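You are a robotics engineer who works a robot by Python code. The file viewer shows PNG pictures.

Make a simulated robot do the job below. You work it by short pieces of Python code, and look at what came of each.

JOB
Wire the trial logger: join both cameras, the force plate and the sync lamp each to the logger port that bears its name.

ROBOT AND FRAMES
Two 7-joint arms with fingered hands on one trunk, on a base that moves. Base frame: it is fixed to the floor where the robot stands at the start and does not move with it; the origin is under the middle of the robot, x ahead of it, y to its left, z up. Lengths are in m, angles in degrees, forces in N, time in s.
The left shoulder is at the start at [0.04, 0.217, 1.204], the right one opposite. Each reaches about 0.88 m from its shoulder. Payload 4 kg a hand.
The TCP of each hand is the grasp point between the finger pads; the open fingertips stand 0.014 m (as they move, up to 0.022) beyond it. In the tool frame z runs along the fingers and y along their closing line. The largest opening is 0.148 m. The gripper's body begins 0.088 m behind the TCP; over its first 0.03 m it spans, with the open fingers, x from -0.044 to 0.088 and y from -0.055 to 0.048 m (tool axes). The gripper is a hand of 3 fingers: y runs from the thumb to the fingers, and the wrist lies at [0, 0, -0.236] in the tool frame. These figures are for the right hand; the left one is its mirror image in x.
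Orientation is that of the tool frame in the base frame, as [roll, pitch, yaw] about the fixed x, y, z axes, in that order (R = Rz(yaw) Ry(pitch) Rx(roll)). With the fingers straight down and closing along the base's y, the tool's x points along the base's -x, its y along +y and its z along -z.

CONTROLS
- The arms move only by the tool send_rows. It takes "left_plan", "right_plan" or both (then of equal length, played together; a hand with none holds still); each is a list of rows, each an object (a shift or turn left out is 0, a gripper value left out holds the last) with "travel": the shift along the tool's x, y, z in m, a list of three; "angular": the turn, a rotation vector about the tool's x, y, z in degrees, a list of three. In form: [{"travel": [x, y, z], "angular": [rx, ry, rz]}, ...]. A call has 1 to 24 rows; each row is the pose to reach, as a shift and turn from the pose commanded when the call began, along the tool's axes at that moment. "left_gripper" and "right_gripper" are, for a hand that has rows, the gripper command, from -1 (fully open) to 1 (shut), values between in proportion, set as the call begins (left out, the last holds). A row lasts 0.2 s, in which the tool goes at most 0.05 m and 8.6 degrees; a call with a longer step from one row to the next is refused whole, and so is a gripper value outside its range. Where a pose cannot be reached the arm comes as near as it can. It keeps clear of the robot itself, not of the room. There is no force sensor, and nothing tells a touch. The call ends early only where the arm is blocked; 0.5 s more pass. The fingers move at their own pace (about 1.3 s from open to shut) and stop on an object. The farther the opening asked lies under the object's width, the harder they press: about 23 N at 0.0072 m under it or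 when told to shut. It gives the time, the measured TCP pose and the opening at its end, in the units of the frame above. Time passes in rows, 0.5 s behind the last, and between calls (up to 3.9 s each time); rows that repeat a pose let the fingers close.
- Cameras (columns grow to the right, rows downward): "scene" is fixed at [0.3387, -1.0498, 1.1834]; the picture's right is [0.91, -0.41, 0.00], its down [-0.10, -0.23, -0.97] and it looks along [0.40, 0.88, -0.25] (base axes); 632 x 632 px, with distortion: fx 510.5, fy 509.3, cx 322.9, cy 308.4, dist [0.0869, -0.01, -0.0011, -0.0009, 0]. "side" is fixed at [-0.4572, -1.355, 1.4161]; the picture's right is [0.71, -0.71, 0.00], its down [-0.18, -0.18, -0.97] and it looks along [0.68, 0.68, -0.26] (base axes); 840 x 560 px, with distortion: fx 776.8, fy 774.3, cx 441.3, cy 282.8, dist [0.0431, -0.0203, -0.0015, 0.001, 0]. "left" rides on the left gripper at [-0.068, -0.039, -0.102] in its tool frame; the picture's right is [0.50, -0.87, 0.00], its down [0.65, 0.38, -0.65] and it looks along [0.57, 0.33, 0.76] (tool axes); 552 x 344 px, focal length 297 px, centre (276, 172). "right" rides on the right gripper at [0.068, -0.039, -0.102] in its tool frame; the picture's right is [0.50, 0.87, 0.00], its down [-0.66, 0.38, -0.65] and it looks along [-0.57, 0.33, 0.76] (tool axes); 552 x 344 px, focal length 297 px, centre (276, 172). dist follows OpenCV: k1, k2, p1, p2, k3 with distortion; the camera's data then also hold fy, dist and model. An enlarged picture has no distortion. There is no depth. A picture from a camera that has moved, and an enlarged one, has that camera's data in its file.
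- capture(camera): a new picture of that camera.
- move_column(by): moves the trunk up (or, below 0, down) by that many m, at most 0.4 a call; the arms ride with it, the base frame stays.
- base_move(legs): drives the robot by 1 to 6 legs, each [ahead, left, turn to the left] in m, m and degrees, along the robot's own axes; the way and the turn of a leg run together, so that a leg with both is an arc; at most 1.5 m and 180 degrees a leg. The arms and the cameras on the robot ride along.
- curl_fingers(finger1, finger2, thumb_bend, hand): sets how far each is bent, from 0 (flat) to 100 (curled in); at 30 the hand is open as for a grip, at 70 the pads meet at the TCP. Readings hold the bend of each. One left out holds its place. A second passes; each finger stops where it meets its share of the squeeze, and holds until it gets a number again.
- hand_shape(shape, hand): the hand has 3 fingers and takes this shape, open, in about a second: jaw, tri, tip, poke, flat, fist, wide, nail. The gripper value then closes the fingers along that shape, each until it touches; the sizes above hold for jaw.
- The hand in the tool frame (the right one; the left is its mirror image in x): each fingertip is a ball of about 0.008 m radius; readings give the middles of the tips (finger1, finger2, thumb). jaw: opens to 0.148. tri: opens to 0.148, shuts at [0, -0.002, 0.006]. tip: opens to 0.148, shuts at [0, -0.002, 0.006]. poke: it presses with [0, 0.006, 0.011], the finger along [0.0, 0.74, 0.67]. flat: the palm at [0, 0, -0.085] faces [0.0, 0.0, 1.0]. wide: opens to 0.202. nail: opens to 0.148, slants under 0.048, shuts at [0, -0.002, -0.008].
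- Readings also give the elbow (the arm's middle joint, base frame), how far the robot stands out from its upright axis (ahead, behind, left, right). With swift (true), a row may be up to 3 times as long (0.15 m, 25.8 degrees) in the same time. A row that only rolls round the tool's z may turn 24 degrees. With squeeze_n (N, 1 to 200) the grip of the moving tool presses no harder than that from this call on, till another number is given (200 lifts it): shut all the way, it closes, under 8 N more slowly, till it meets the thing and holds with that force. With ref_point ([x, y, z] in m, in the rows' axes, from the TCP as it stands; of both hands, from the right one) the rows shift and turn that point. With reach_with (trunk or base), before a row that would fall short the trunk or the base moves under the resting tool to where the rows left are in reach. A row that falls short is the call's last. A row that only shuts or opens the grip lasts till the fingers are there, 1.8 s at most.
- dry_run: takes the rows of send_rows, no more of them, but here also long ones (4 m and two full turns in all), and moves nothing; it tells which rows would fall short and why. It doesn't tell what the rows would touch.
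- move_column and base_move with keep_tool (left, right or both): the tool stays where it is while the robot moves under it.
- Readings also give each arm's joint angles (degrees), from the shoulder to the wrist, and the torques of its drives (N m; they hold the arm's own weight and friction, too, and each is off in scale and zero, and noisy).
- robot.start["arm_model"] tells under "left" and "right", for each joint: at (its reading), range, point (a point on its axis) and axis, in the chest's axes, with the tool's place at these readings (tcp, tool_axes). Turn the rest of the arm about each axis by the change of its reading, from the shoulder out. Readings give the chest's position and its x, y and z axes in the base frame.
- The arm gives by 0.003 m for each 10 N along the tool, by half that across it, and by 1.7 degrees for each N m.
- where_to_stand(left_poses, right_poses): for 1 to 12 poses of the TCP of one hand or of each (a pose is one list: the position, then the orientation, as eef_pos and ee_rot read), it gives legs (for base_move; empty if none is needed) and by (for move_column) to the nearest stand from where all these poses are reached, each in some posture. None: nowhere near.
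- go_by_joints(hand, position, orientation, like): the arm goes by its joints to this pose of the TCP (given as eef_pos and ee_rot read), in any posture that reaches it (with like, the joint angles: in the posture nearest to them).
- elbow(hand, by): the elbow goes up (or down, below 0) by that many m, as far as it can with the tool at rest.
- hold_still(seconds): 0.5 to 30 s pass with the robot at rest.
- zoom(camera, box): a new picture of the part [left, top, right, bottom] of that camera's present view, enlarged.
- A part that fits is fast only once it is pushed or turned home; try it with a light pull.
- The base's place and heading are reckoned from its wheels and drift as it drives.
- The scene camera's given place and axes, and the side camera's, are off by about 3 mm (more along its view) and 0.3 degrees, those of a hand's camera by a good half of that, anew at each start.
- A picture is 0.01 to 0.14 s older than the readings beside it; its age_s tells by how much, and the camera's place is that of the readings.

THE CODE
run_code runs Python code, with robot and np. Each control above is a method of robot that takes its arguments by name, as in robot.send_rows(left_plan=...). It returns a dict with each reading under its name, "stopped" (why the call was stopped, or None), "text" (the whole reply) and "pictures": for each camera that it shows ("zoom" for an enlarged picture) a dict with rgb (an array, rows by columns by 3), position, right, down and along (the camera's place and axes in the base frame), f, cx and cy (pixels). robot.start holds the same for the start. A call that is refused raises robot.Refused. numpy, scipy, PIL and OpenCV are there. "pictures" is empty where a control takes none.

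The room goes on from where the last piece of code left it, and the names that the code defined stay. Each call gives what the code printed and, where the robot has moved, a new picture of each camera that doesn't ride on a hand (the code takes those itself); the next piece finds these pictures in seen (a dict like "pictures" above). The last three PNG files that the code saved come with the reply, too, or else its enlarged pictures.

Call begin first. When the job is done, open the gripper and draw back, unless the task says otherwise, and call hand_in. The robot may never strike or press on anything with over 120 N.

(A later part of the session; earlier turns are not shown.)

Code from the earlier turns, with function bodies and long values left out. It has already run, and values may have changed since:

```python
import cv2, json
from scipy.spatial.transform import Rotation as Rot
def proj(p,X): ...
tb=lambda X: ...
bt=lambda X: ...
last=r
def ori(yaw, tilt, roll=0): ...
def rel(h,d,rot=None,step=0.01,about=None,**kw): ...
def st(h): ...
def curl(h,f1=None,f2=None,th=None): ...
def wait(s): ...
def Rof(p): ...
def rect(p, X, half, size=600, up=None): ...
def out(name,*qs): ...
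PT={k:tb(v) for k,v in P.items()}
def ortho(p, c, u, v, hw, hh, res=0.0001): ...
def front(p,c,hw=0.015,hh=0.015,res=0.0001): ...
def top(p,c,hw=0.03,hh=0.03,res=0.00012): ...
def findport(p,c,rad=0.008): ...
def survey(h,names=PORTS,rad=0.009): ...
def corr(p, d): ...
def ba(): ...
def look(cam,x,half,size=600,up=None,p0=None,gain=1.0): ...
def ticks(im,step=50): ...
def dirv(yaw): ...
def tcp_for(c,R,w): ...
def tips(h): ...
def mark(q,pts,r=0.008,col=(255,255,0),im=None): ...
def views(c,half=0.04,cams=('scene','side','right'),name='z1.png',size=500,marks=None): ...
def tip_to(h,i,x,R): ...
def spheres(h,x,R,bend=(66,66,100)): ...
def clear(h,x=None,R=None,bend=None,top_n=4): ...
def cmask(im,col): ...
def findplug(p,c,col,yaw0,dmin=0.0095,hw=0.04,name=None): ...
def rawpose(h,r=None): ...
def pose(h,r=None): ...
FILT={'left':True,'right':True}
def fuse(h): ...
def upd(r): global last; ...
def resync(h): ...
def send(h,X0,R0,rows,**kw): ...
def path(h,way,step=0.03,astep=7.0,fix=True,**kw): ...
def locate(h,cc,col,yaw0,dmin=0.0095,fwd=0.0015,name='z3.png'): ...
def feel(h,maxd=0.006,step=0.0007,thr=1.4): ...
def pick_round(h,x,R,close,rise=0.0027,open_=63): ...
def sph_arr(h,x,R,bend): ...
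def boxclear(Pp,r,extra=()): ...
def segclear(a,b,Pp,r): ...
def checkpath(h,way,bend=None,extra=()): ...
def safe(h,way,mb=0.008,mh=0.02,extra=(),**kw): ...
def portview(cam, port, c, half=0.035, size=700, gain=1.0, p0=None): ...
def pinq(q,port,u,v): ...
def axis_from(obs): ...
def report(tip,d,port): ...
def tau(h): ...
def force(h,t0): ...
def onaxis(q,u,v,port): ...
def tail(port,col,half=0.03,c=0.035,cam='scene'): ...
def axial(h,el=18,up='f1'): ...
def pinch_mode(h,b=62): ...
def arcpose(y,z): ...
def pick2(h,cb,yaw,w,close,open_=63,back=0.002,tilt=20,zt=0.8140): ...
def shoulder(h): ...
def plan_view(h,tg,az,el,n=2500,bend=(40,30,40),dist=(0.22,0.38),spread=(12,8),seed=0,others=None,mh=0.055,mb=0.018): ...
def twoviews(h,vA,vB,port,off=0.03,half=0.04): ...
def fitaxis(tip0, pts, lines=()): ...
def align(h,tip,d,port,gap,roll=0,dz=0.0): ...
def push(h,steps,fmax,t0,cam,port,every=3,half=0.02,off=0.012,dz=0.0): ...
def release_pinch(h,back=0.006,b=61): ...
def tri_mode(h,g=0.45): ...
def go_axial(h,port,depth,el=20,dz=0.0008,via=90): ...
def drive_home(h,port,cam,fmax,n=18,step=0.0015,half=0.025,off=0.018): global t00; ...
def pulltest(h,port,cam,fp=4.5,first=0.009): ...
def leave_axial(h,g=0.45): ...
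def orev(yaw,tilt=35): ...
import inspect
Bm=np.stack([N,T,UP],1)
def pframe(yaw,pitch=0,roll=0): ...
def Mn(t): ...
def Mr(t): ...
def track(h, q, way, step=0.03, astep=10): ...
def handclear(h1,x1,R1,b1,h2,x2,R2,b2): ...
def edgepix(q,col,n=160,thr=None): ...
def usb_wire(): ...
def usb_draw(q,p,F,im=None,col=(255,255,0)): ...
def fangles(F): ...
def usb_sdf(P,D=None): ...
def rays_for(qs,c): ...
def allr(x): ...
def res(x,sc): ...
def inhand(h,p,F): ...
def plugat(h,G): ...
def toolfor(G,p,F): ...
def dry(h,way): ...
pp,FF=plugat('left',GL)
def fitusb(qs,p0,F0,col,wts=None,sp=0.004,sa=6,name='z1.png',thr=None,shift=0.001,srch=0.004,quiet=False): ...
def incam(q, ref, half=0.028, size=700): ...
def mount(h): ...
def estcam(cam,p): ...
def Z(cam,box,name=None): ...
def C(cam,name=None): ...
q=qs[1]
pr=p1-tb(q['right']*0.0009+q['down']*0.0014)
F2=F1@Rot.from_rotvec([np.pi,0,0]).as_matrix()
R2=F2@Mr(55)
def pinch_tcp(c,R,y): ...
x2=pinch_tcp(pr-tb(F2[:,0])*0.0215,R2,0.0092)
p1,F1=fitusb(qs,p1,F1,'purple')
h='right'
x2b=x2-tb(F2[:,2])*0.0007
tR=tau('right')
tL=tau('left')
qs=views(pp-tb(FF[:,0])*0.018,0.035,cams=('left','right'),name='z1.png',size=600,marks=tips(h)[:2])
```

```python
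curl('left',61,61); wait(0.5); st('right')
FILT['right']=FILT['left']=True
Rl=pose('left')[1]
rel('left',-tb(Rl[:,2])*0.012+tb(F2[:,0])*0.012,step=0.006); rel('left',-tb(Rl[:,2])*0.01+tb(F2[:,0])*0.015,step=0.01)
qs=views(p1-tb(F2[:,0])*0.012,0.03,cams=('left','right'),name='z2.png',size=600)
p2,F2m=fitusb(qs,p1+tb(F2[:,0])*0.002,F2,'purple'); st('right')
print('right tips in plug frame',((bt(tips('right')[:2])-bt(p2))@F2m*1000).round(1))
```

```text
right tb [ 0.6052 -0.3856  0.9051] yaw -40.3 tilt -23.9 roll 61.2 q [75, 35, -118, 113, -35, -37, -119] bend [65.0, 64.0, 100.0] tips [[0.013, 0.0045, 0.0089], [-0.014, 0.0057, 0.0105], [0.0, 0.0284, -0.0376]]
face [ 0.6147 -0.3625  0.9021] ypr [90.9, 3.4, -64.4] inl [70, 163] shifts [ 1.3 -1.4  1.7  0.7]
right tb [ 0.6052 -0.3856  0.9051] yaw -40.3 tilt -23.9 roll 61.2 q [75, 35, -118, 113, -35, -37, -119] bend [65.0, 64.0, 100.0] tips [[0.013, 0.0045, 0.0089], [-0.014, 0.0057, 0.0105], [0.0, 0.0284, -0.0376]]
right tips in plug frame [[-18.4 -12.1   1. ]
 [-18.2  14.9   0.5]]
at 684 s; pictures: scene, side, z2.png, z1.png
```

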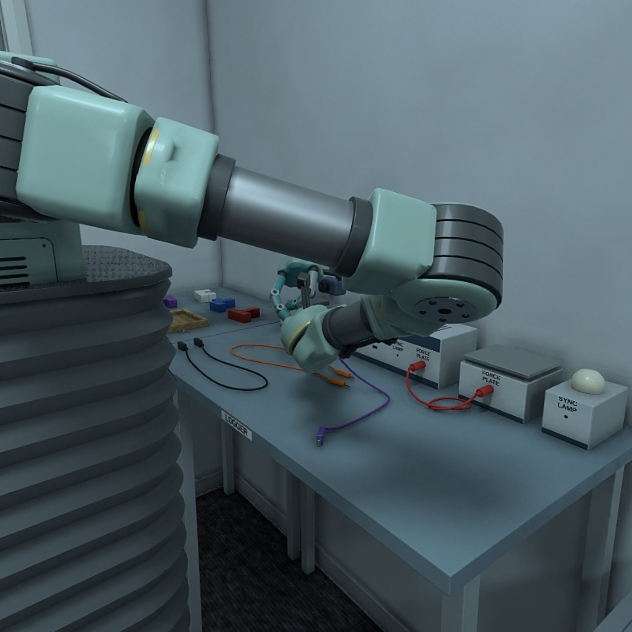

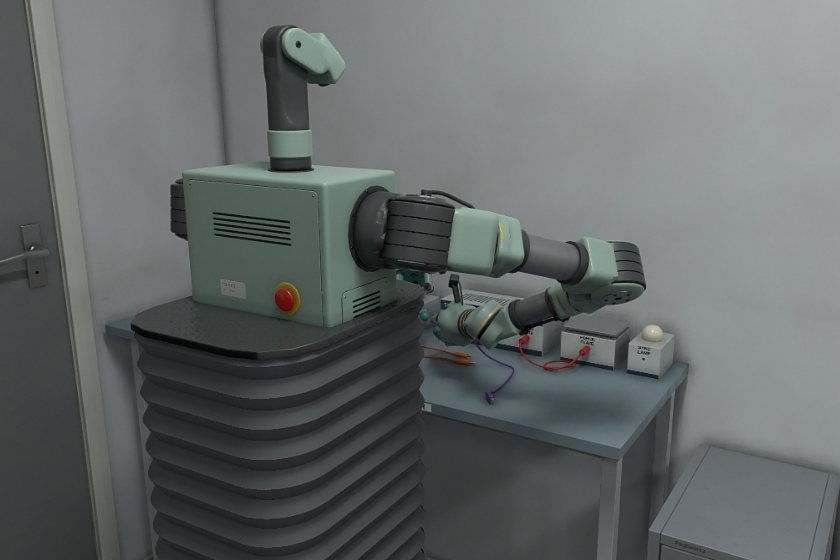

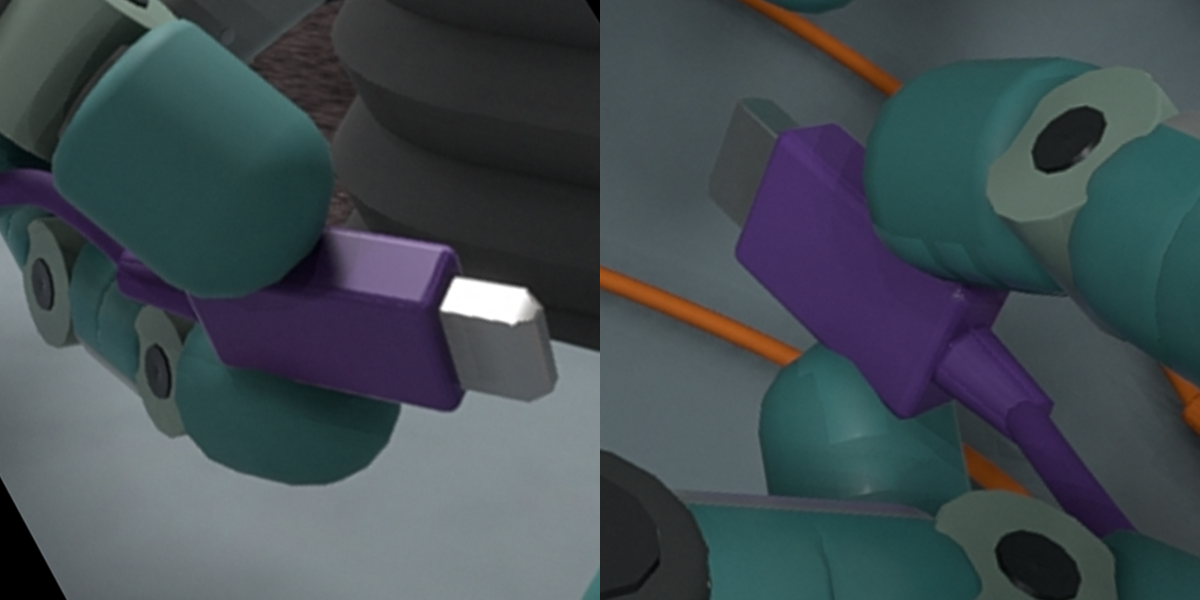

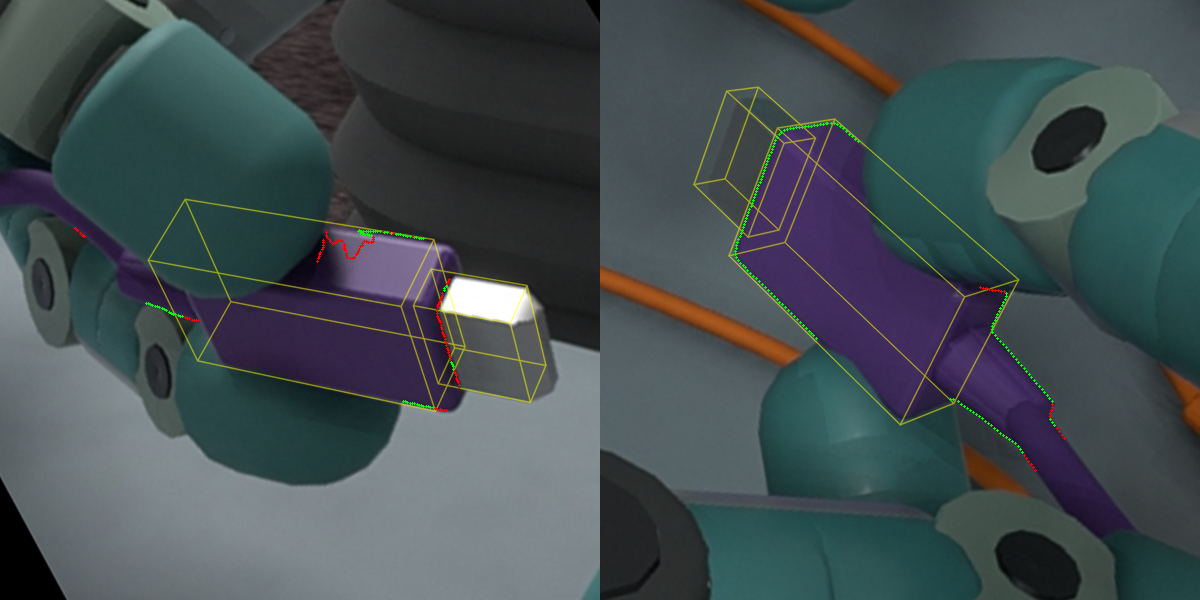

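```python
def tongue_sdf(P):
    t=np.clip((P[...,0]-0.007)/0.0025,0,1)
    return np.maximum(np.maximum(np.abs(P[...,1])-(0.006-0.001*t),np.abs(P[...,2])-(0.00225-0.0014*t)),np.maximum(-P[...,0],P[...,0]-0.0095))
def usb_res(P):
    b=usb_sdf(P).min(1); t=tongue_sdf(P).min(1)
    return np.where((b<0)&(np.abs(t)<-b),t,b)
def edgepix(q,col,n=160,thr=None):
    im=cv2.GaussianBlur(q['rgb'],(0,0),1.2); f=im.astype(float)
    if col=='black': m=(f.max(2)<(thr or 45)).astype(np.uint8)
    else:
        s=(np.minimum(f[...,0]*1.08,f[...,2])-f[...,1])/(f[...,1]+25); m=((s>0.075)&(f[...,2]>1.12*f[...,1])&(f[...,2]>0.98*f[...,0])).astype(np.uint8)
    m=cv2.morphologyEx(m,cv2.MORPH_CLOSE,np.ones((5,5),np.uint8)); m=cv2.morphologyEx(m,cv2.MORPH_OPEN,np.ones((5,5),np.uint8))
    cs,_=cv2.findContours(m,cv2.RETR_EXTERNAL,cv2.CHAIN_APPROX_NONE)
    if not cs: return np.zeros((0,2))
    P=np.vstack([c[:,0] for c in cs if len(c)>40] or [np.zeros((0,2),int)])
    teal=((f[...,1]>1.4*f[...,0])&(f[...,1]>0.9*f[...,2])&(f[...,1]>15)).astype(np.uint8)
    teal=cv2.dilate(cv2.morphologyEx(teal,cv2.MORPH_OPEN,np.ones((5,5),np.uint8)),np.ones((15,15),np.uint8))
    Hh,W=m.shape; P=P[(teal[P[:,1],P[:,0]]==0)&(P[:,0]>2)&(P[:,1]>2)&(P[:,0]<W-3)&(P[:,1]<Hh-3)]
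    return P[np.linspace(0,len(P)-1,min(n,len(P))).astype(int)]+0.5
src=inspect.getsource(fitusb).replace("usb_sdf((R_+q['right']*x[6+2*i]+q['down']*x[7+2*i]-X)@F).min(1)","usb_res((R_+q['right']*x[6+2*i]+q['down']*x[7+2*i]-X)@F)").replace("usb_sdf((Rs+q['right']*a+q['down']*b-X0)@F0).min(1)","usb_res((Rs+q['right']*a+q['down']*b-X0)@F0)").replace("usb_sdf((R_+q['right']*a+q['down']*b-X0)@F0).min(1)","usb_res((R_+q['right']*a+q['down']*b-X0)@F0)")
FITSRC=src; exec(src)
p2,F2m=fitusb(qs,p1+tb(F2[:,0])*0.003,F2,'purple')
print('right tips in plug frame',((bt(tips('right')[:2])-bt(p2))@F2m*1000).round(1))
```

```text
face [ 0.6136 -0.3618  0.902 ] ypr [91.4, 3.8, -67.8] inl [205, 156] shifts [ 0.3 -1.7  0.6  0.8]
right tips in plug frame [[-19.  -12.8  -0.4]
 [-18.9  14.3   0.7]]
at 684 s; pictures: z1.png
```

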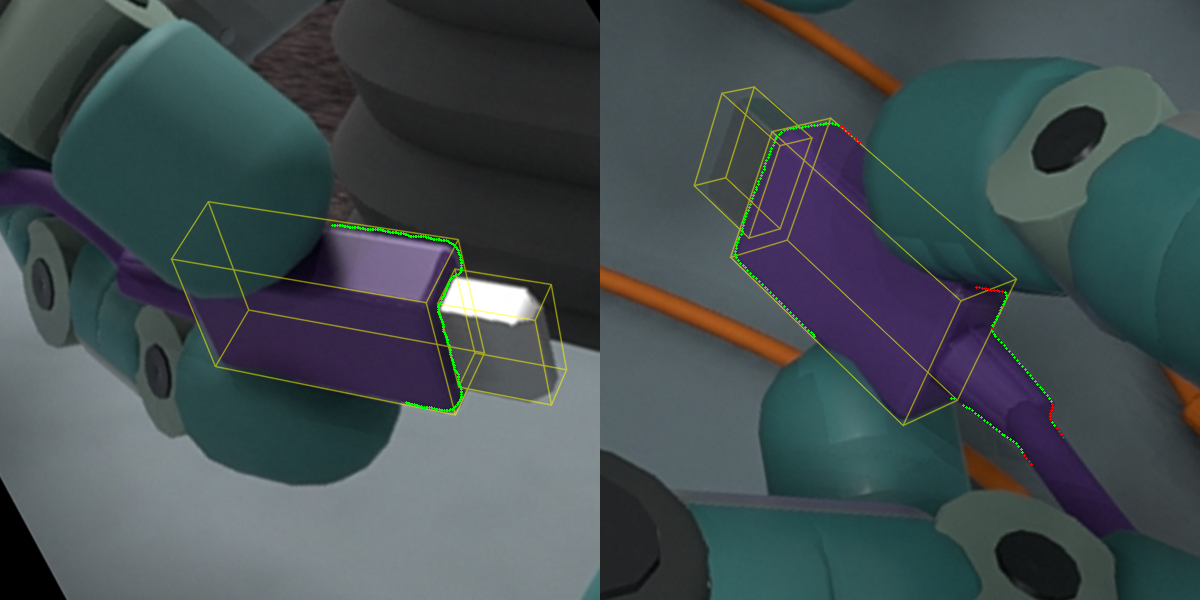

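```python
GR=inhand('right',p2-tb(qs[1]['right']*0.0006+qs[1]['down']*0.0008),F2m); print(GR[0])
xl=tb(pose('left')[0])
safe('left',[(xl+[0,0.04,0.04],pose('left')[1]),([0.60,-0.14,1.0],ori(105,-15))],mh=0.01); st('left')
pt=PT['L_macro']
xa,Ra=toolfor(GR,[0.66,-0.35,0.91],pframe(40,0,-25)); xb,Rb=toolfor(GR,pt+[-0.06,0,0.03],pframe(0,0,0)); xc,Rc=toolfor(GR,pt+[-0.030,0,0],pframe(0,0,0))
way=[(xa,Ra),(xb,Rb),(xc,Rc)]
dry('right',way); print(checkpath('right',way),track('right',np.array(last['right_joint angles']),way))
safe('right',way[:2],step=0.015,astep=5); st('right')
pp,FF=plugat('right',GR); qs=views(pp-tb(FF[:,0])*0.012,0.035,cams=('scene','side','right'),name='z2.png')
```

```text
[ 0.0009 -0.0076  0.0249]
left tb [ 0.5999 -0.1397  0.9999] yaw 105.0 tilt -15.0 roll 0.3 q [108, 55, -110, 102, -97, 83, -57] bend [61.0, 61.0, 100.0] tips [[-0.022, 0.0126, 0.0057], [0.0205, 0.0116, 0.0061], [0.0005, 0.0282, -0.0375]]
right 8 every row is in reach
right fingertips at the last pose, as now bent (base frame): [[0.792, -0.149, 0.838], [0.784, -0.123, 0.84], [0.739, -0.151, 0.852]]
(np.float64(0.029), np.float64(0.1339)) (array([ 61.4029,   2.0688, -86.8729,  80.6117,  37.3245, -89.1279,
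       -64.23  ]), np.float64(24.774804914965046), np.float64(1.0249138463528404), np.float64(13.162396937444118))
right tb [ 0.6975 -0.3263  0.8806] yaw 172.9 tilt -50.5 roll -6.3 q [61, 4, -84, 92, 42, -102, -60] bend [65.0, 64.0, 100.0] tips [[0.013, 0.0034, 0.0104], [-0.014, 0.0057, 0.0105], [0.0, 0.0284, -0.0376]]
at 693 s; pictures: scene, side, z2.png
```

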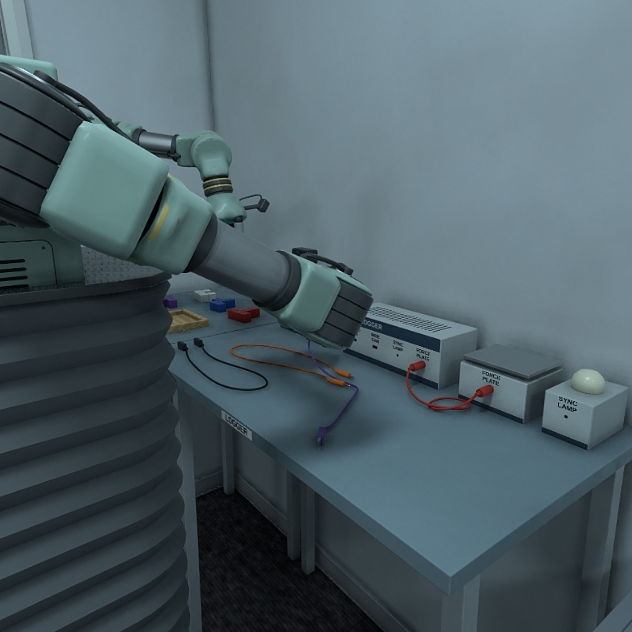

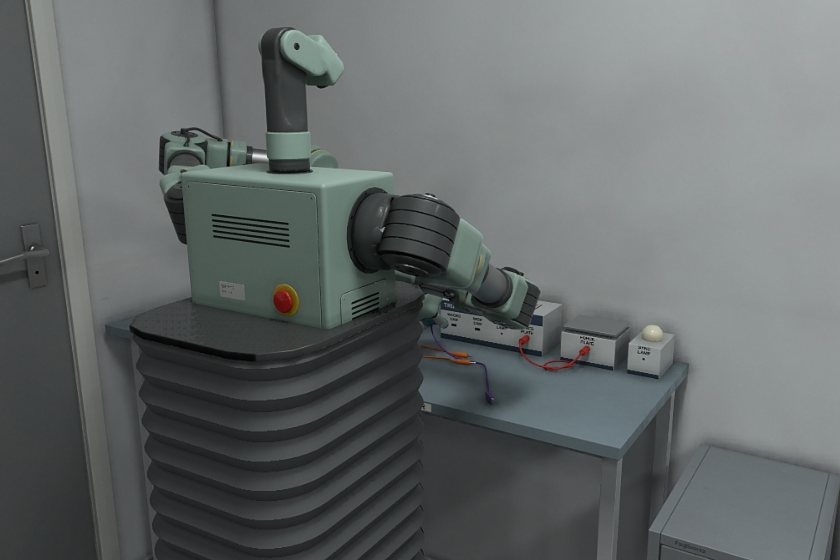

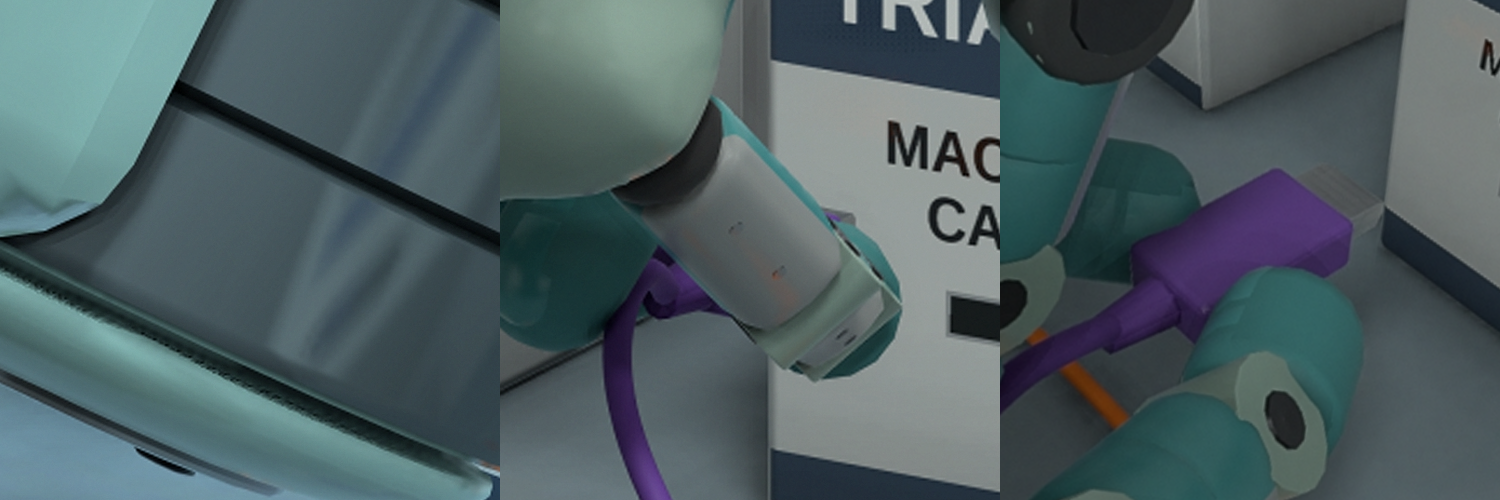

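```python
print(tb(np.array(last['right_elbow'])))
upd(robot.elbow(hand='right',by=0.12)); print(tb(np.array(last['right_elbow'])))
safe('right',[(xc,Rc)],step=0.012); st('right')
curl('left',40,30,40); wait(1.0)
tg=[pt,pt-[0.02,0,0],pt-[0.035,0,0]]
vA=plan_view('left',tg,-75,-20); vB=plan_view('left',tg,-60,-55)
```

```text
[ 0.4624 -0.6236  1.0255]
[ 0.5001 -0.6005  1.1482]
right tb [ 0.7268 -0.3254  0.85  ] yaw 172.8 tilt -50.3 roll -6.5 q [80, -1, -115, 82, 49, -80, -43] bend [65.0, 64.0, 100.0] tips [[0.013, 0.0034, 0.0104], [-0.014, 0.0057, 0.0105], [0.0, 0.0284, -0.0376]]
view [-75.936, -20.687, 0.331, 27.458, 0.02, 0.087, 0.021, 0.009] [ 0.7022 -0.1395  0.9027] -143 [  88.   43. -104.   64.  -79.   76.   27.]
view [-62.506, -55.032, 0.3, 9.789, 0.037, 0.066, 0.021, 0.013] [ 0.7483 -0.2404  0.9985] -107 [ 100.   24. -105.   63. -102.   89.   84.]
at 699 s; pictures: scene, side
```

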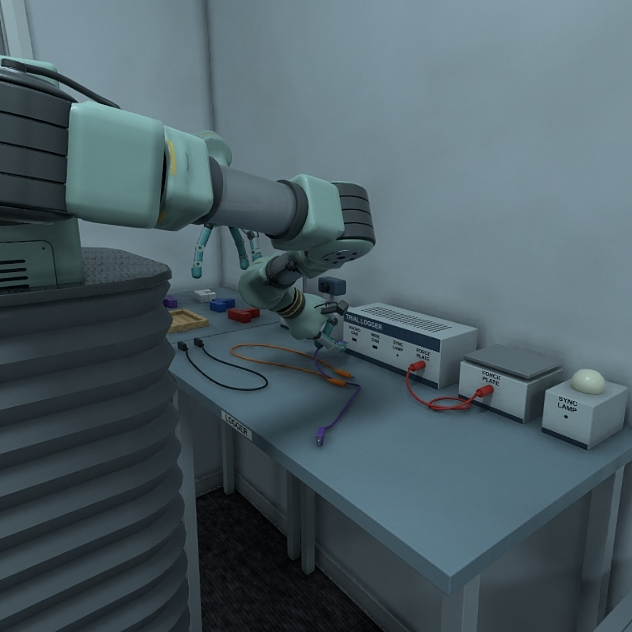

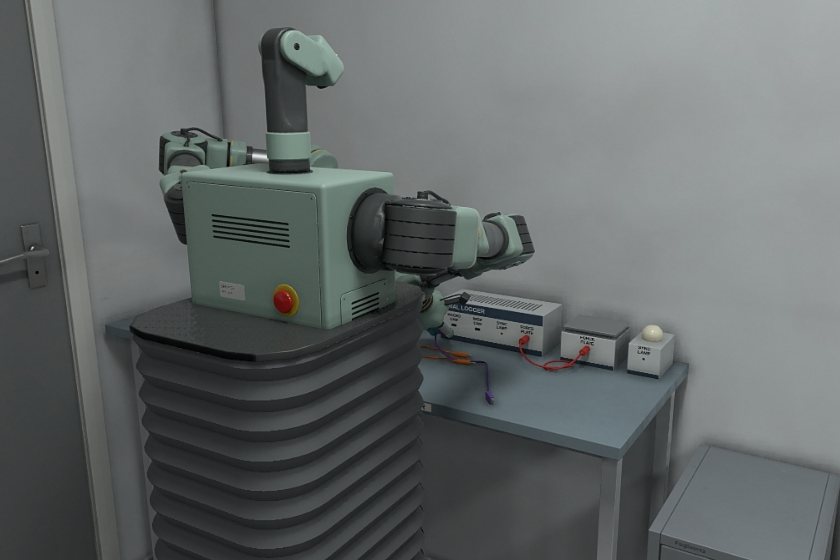

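```python
port='L_macro'
safe('left',[([0.66,-0.16,1.03],ori(180,0)),vB[:2]]); qb=portview('left',port,pt-[0.025,0,0],0.035,600)
safe('left',[(vA[0]+[-0.02,0.0,0.07],vA[1]),vA[:2]]); qa=portview('left',port,pt-[0.025,0,0],0.035,600)
qr=portview('right',port,pt-[0.025,0,0],0.04,600); qsn=portview('scene',port,pt-[0.025,0,0],0.035,600,gain=1.4)
pp,FF=plugat('right',GR)
out('z2.png',qa,qb); out('z3.png',qr,qsn)
p3,F3=fitusb([qa,qb,qr],pp,FF,'purple',shift=0.0005); print((p3-pt)*1000)
```

```text
left port seen 13.3 5.5 shift mm [ 0.3068 -1.0886  0.7905]
left port seen 12.9 5.5 shift mm [ 0.0773 -0.8784  2.2868]
right port seen 13.3 5.7 shift mm [-0.9179  0.5814 -0.5356]
scene port seen 13.5 5.8 shift mm [-0.0423  0.0523  0.0316]
face [ 0.7511 -0.3235  0.8395] ypr [1.9, -0.9, 0.5] inl [260, 234, 200] shifts [ 0.5 -0.6  0.5 -0.2  0.1 -0.4]
[-29.5374   0.7236  -0.6928]
at 707 s; pictures: scene, side, z2.png, z3.png, z1.png
```

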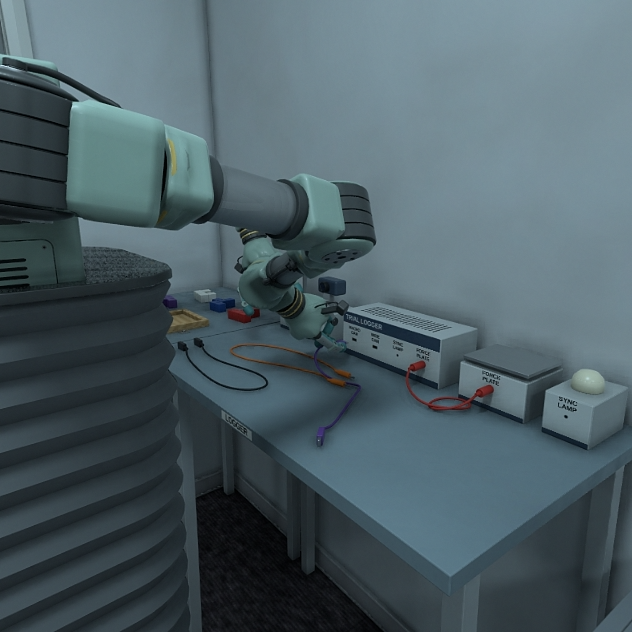

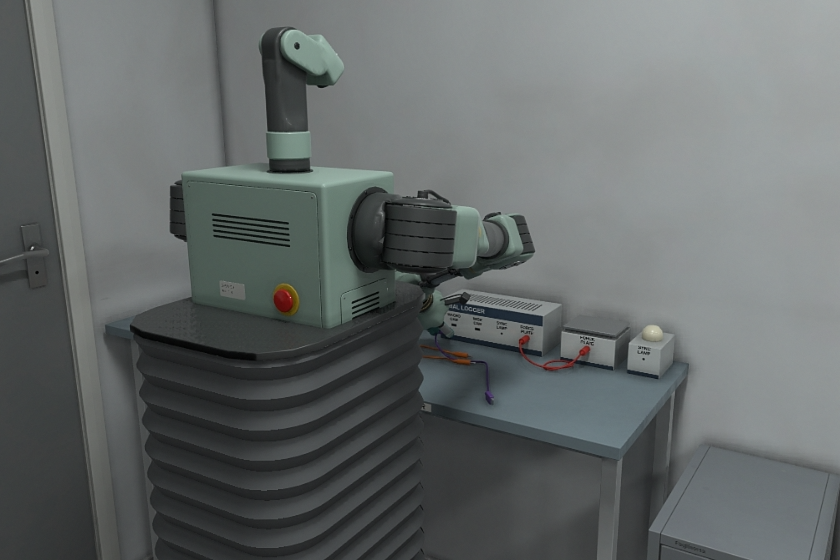

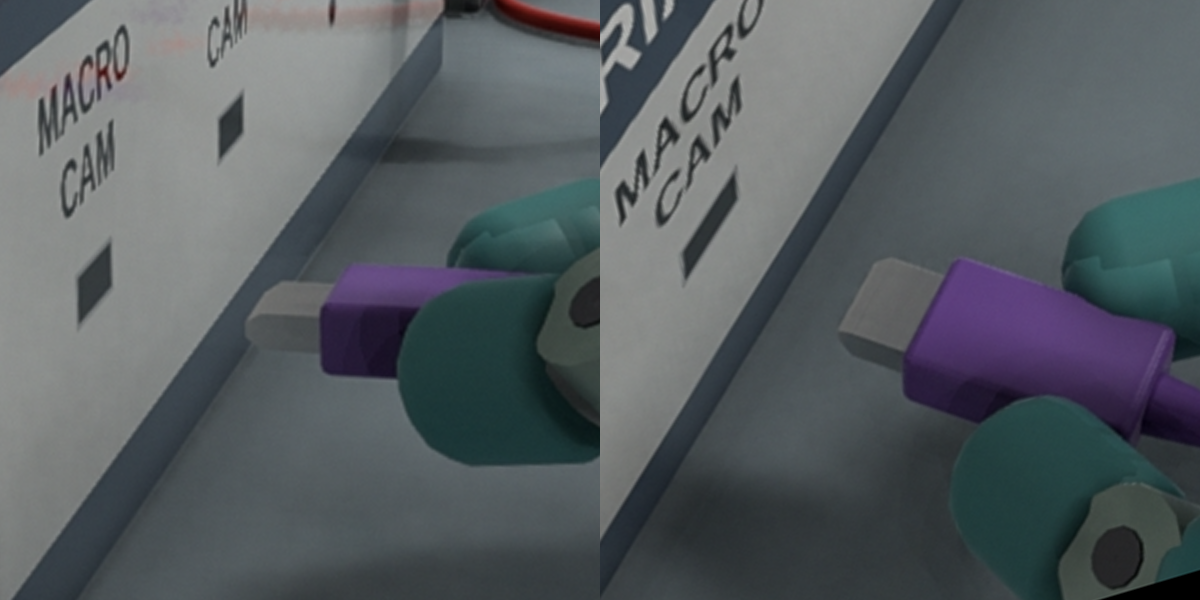

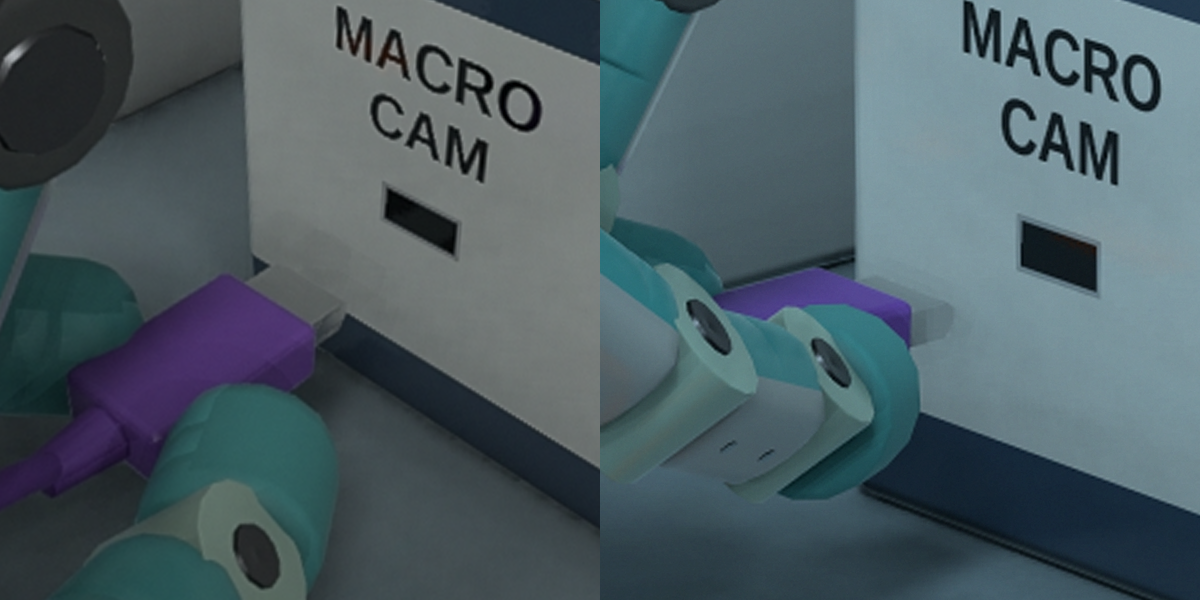

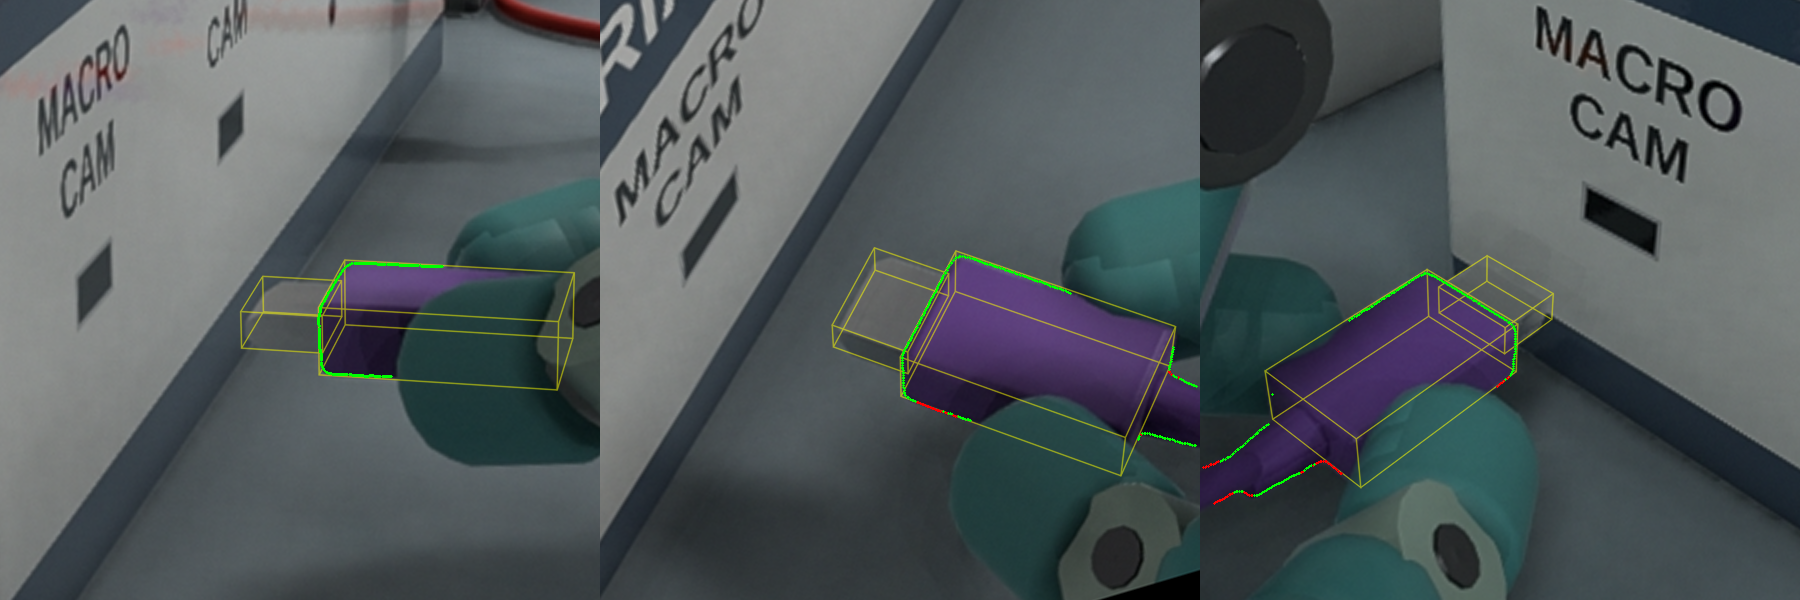

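```python
def alignusb(h,p,F,port,gap,dz=0.0):
    FILT[h]=False; rv=np.degrees(Rot.from_matrix(Bm@F.T).as_rotvec())
    rel(h,PT[port]-[gap,0,-dz]-p,rot=tb(rv),about=p,step=0.004)
def pinned(cam,q0,c,half=0.025,size=600,gain=1.0):
    # new view of a camera that has not moved, with the same shift as the pinned view q0
    q=look(cam,c,half,size); p=dict(q['raw']); p['position']=q0['raw']['position']
    for k in('right','down','along'): p[k]=q0['raw'][k]
    q=rect(p,bt(c),half,size); q['raw']=p
    if gain!=1: q['rgb']=np.clip(q['rgb'].astype(float)*gain,0,255).astype(np.uint8)
    return q
def portdraw(q,im,port,col=(0,255,255)):
    c=np.array([[0,a*0.00665,b*0.00285] for a,b in((1,1),(1,-1),(-1,-1),(-1,1))])+PT[port]
    uv=((proj(q,bt(c))-0.5)*16).round().astype(np.int32); cv2.polylines(im,[uv],True,col,1,cv2.LINE_AA,4); return im
alignusb('right',p3,F3,port,0.0135,dz=0.0003)
c=pt-[0.012,0,0]
qa2=pinned('left',qa,c); qs2=pinned('scene',qsn,c,gain=1.4); qr2=portview('right',port,c,0.028,600)
out('z2.png',qa2,qs2,qr2)
p4,F4=fitusb([qa2,qs2,qr2],pt-[0.0135,0,0],Bm,'purple',shift=0.0003,srch=0.0024); print((p4-pt)*1000)
```

```text
right port seen 13.2 5.7 shift mm [-1.1244  0.9097 -0.381 ]
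face [ 0.7666 -0.3239  0.8403] ypr [0.3, 0.2, 0.3] inl [218, 224, 155] shifts [ 0.3 -0.1  0.1 -0.3 -0.   0.1]
[-14.0609   0.344    0.15  ]
at 708 s; pictures: scene, side, z2.png, z1.png
```

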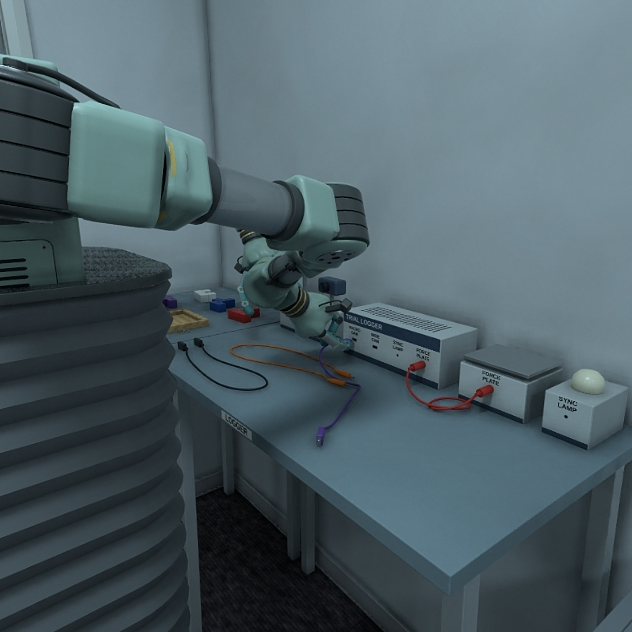

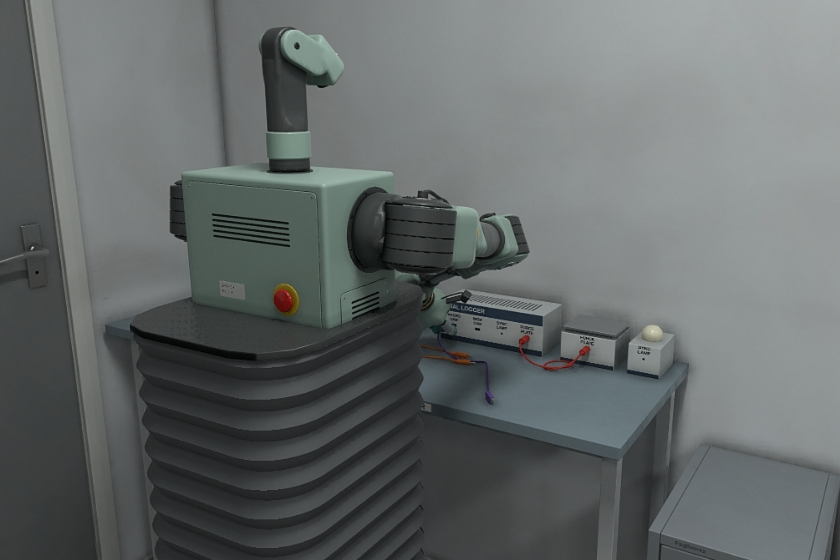

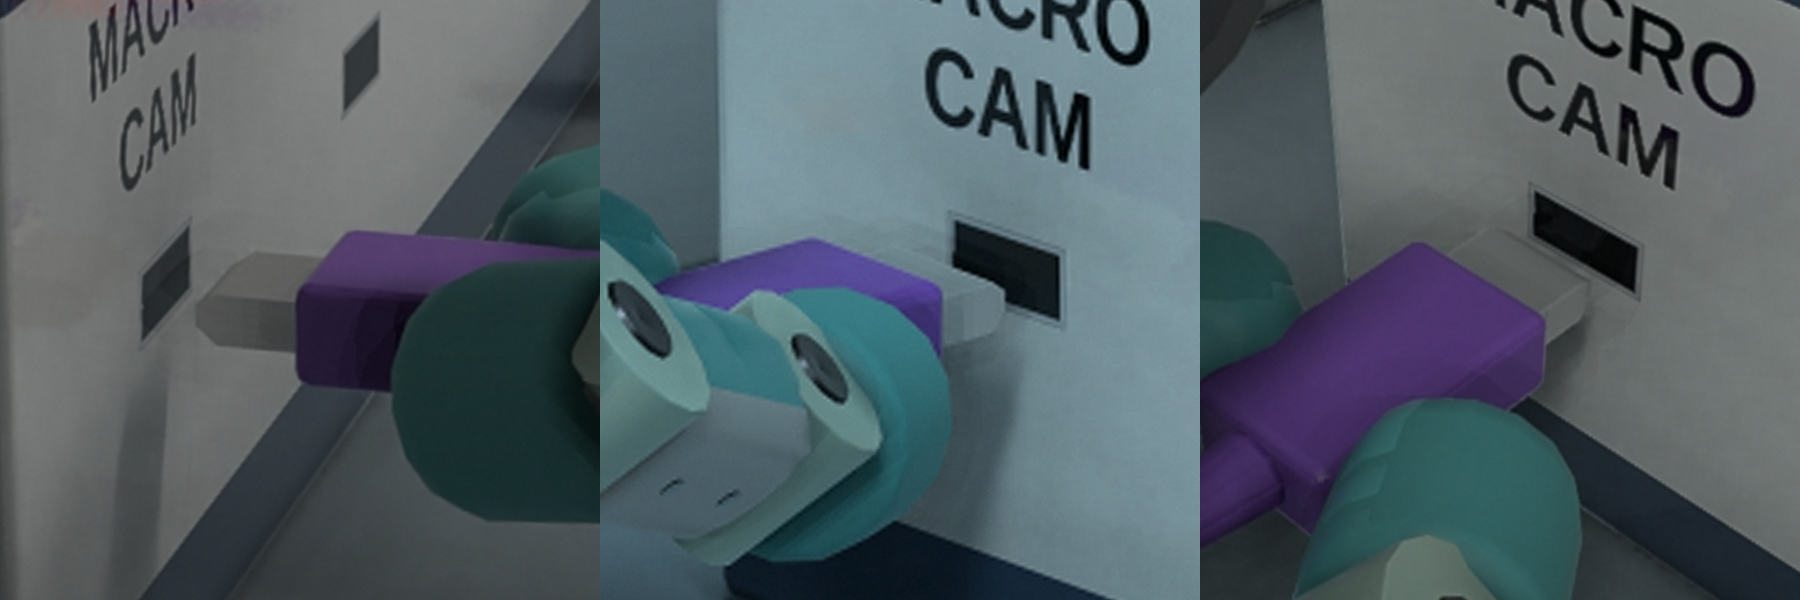

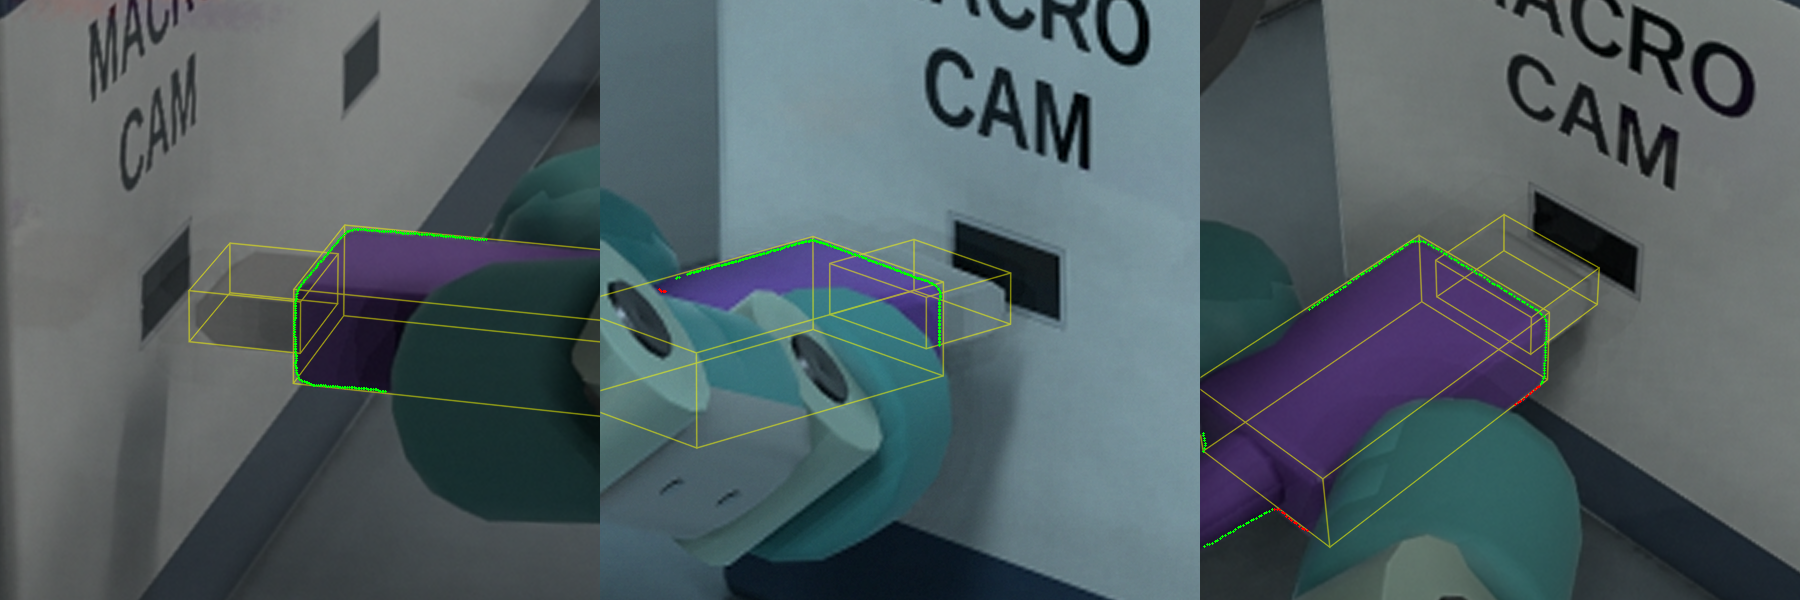

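```python
rel('right',[0.003,-0.0003,0]); t0=tau('right')
push('right',[0.0015]*10,10,t0,'left',port,every=2,half=0.018,off=0.008)
```

```text
0 [-3.2 -1.3  2.2] [0.0034, 0.0057] [ 0.747  -0.3258  0.8512] 0.7473
1 [-1.6 -0.7  0. ] [0.0034, 0.0066] [ 0.7483 -0.3264  0.8514] 0.7488
2 [-3.9 -1.8  0.9] [0.0034, 0.0073] [ 0.7491 -0.3248  0.8508] 0.7503
3 [-3.8 -1.4 -0.2] [0.005, 0.0073] [ 0.7505 -0.3245  0.8509] 0.7518
4 [-6.1 -1.6  0.8] [0.005, 0.0073] [ 0.7509 -0.3243  0.851 ] 0.7533
5 [-7.2 -1.3  0.3] [0.005, 0.0076] [ 0.7521 -0.3253  0.8496] 0.7548
6 [-2.5 -0.9  0.2] [0.0052, 0.0078] [ 0.7568 -0.3247  0.8512] 0.7563
7 [-4.8 -1.4  2.3] [0.0039, 0.0066] [ 0.7568 -0.3258  0.8514] 0.7578
8 [-2.9 -1.2 -0.2] [0.0039, 0.0066] [ 0.7593 -0.326   0.8501] 0.7593
9 [-3.8 -0.6 -0.6] [0.0039, 0.0066] [ 0.7597 -0.3259  0.8498] 0.7608
at 715 s; pictures: scene, side, z1.png
```

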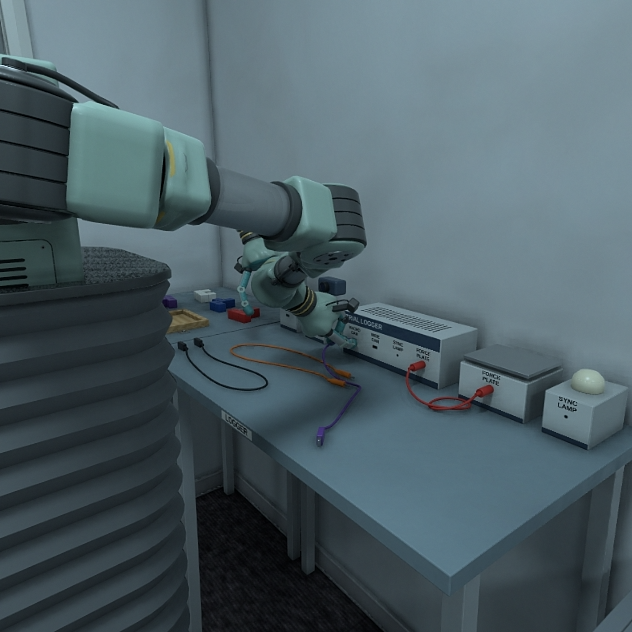

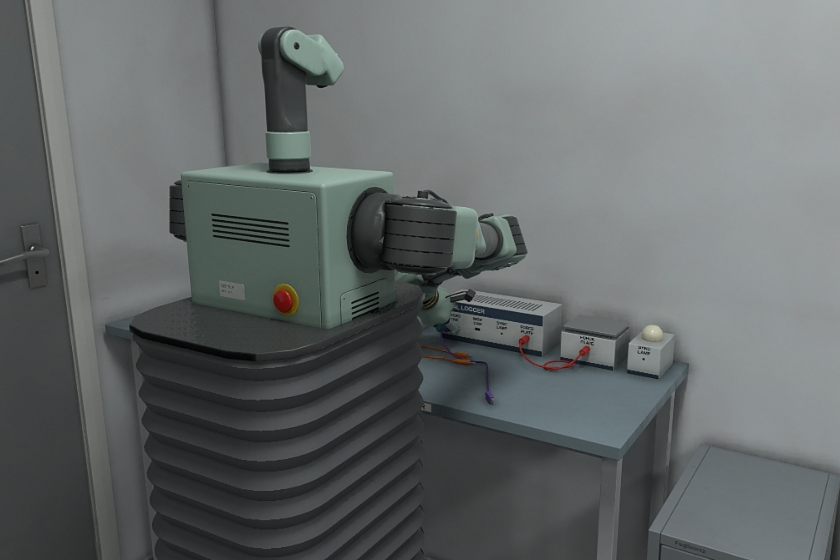

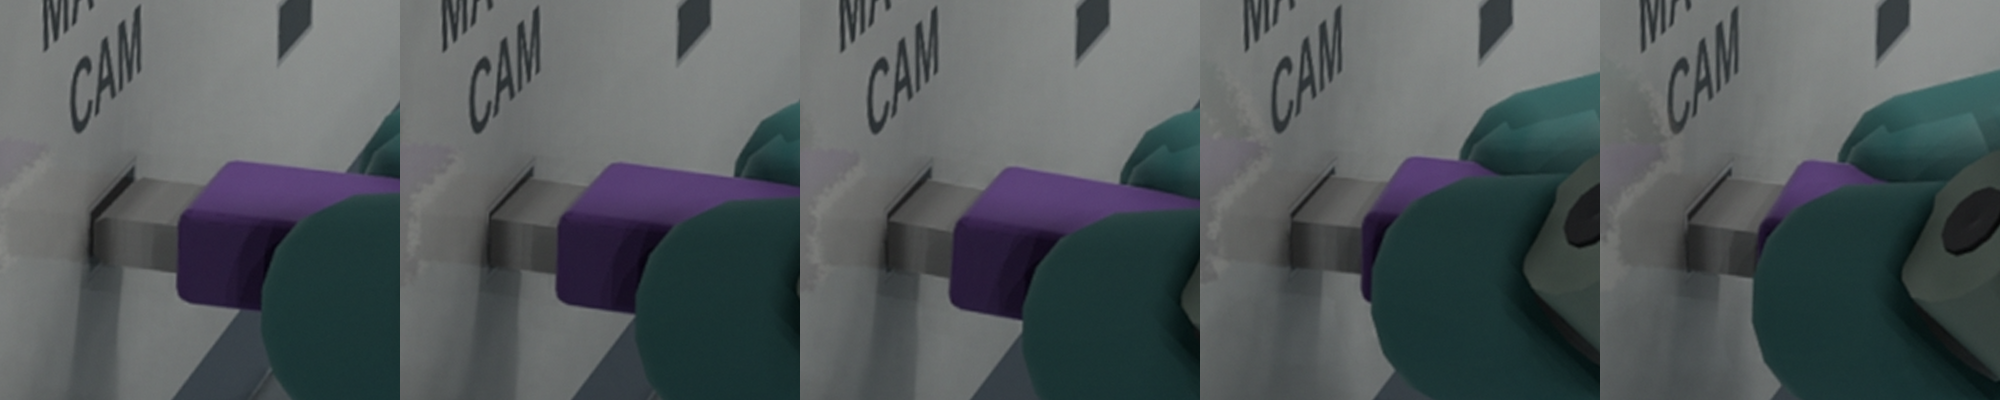

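```python
c=pt-[0.012,0,0]
qa2=pinned('left',qa,c); qs2=pinned('scene',qsn,c,gain=1.4); qr2=look('right',c,0.028,600)
out('z3.png',qa2,qs2,qr2); st('right')
for i in range(3):
    rel('right',[-0.002,0,0]); print(force('right',t0),tb(rawpose('right')[0]))
rel('right',[-0.022,0,0],step=0.005); FILT['right']=True; st('right')
c=pt-[0.04,0,0]
qa2=pinned('left',qa,c,0.03); qs2=pinned('scene',qsn,c,0.03,gain=1.4); qr2=portview('right',port,c,0.03,600)
out('z2.png',qa2,qs2,qr2)
p4,F4=fitusb([qa2,qs2,qr2],pt-[0.033,0,0],Bm,'purple',shift=0.0005); print((p4-pt)*1000)
print('right tips in plug frame',((bt(tips('right')[:2])-bt(p4))@F4*1000).round(1))
```

```text
right tb [ 0.7608 -0.3257  0.8508] yaw 171.3 tilt -51.2 roll -6.0 q [80, -4, -115, 73, 49, -75, -48] bend [67.0, 65.0, 100.0] tips [[0.0105, 0.0039, 0.0088], [-0.0117, 0.0066, 0.0102], [-0.0002, 0.0276, -0.0383]]
[-2.1 -0.7 -0.3] [ 0.7592 -0.326   0.8501]
[ 1.3 -0.6 -0.5] [ 0.7579 -0.3245  0.8501]
[-0.5 -0.2 -0.2] [ 0.7543 -0.3246  0.851 ]
right tb [ 0.7328 -0.3257  0.8508] yaw 171.3 tilt -51.2 roll -6.0 q [79, -2, -114, 80, 49, -82, -42] bend [67.0, 66.0, 100.0] tips [[0.0105, 0.0039, 0.0088], [-0.0111, 0.0057, 0.0103], [-0.0002, 0.0276, -0.0383]]
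right port seen 13.3 5.7 shift mm [-0.6594  0.3644 -0.4203]
face [ 0.7491 -0.3241  0.8411] ypr [2.9, 3.0, -3.5] inl [158, 66, 179] shifts [ 0.4  0.   0.2 -0.4 -0.1 -0.2]
[-31.5522   0.1044   0.8944]
right tips in plug frame [[-12.6 -10.6   0.1]
 [-11.   11.    1.3]]
at 719 s; pictures: scene, side, z3.png, z2.png, z1.png
```

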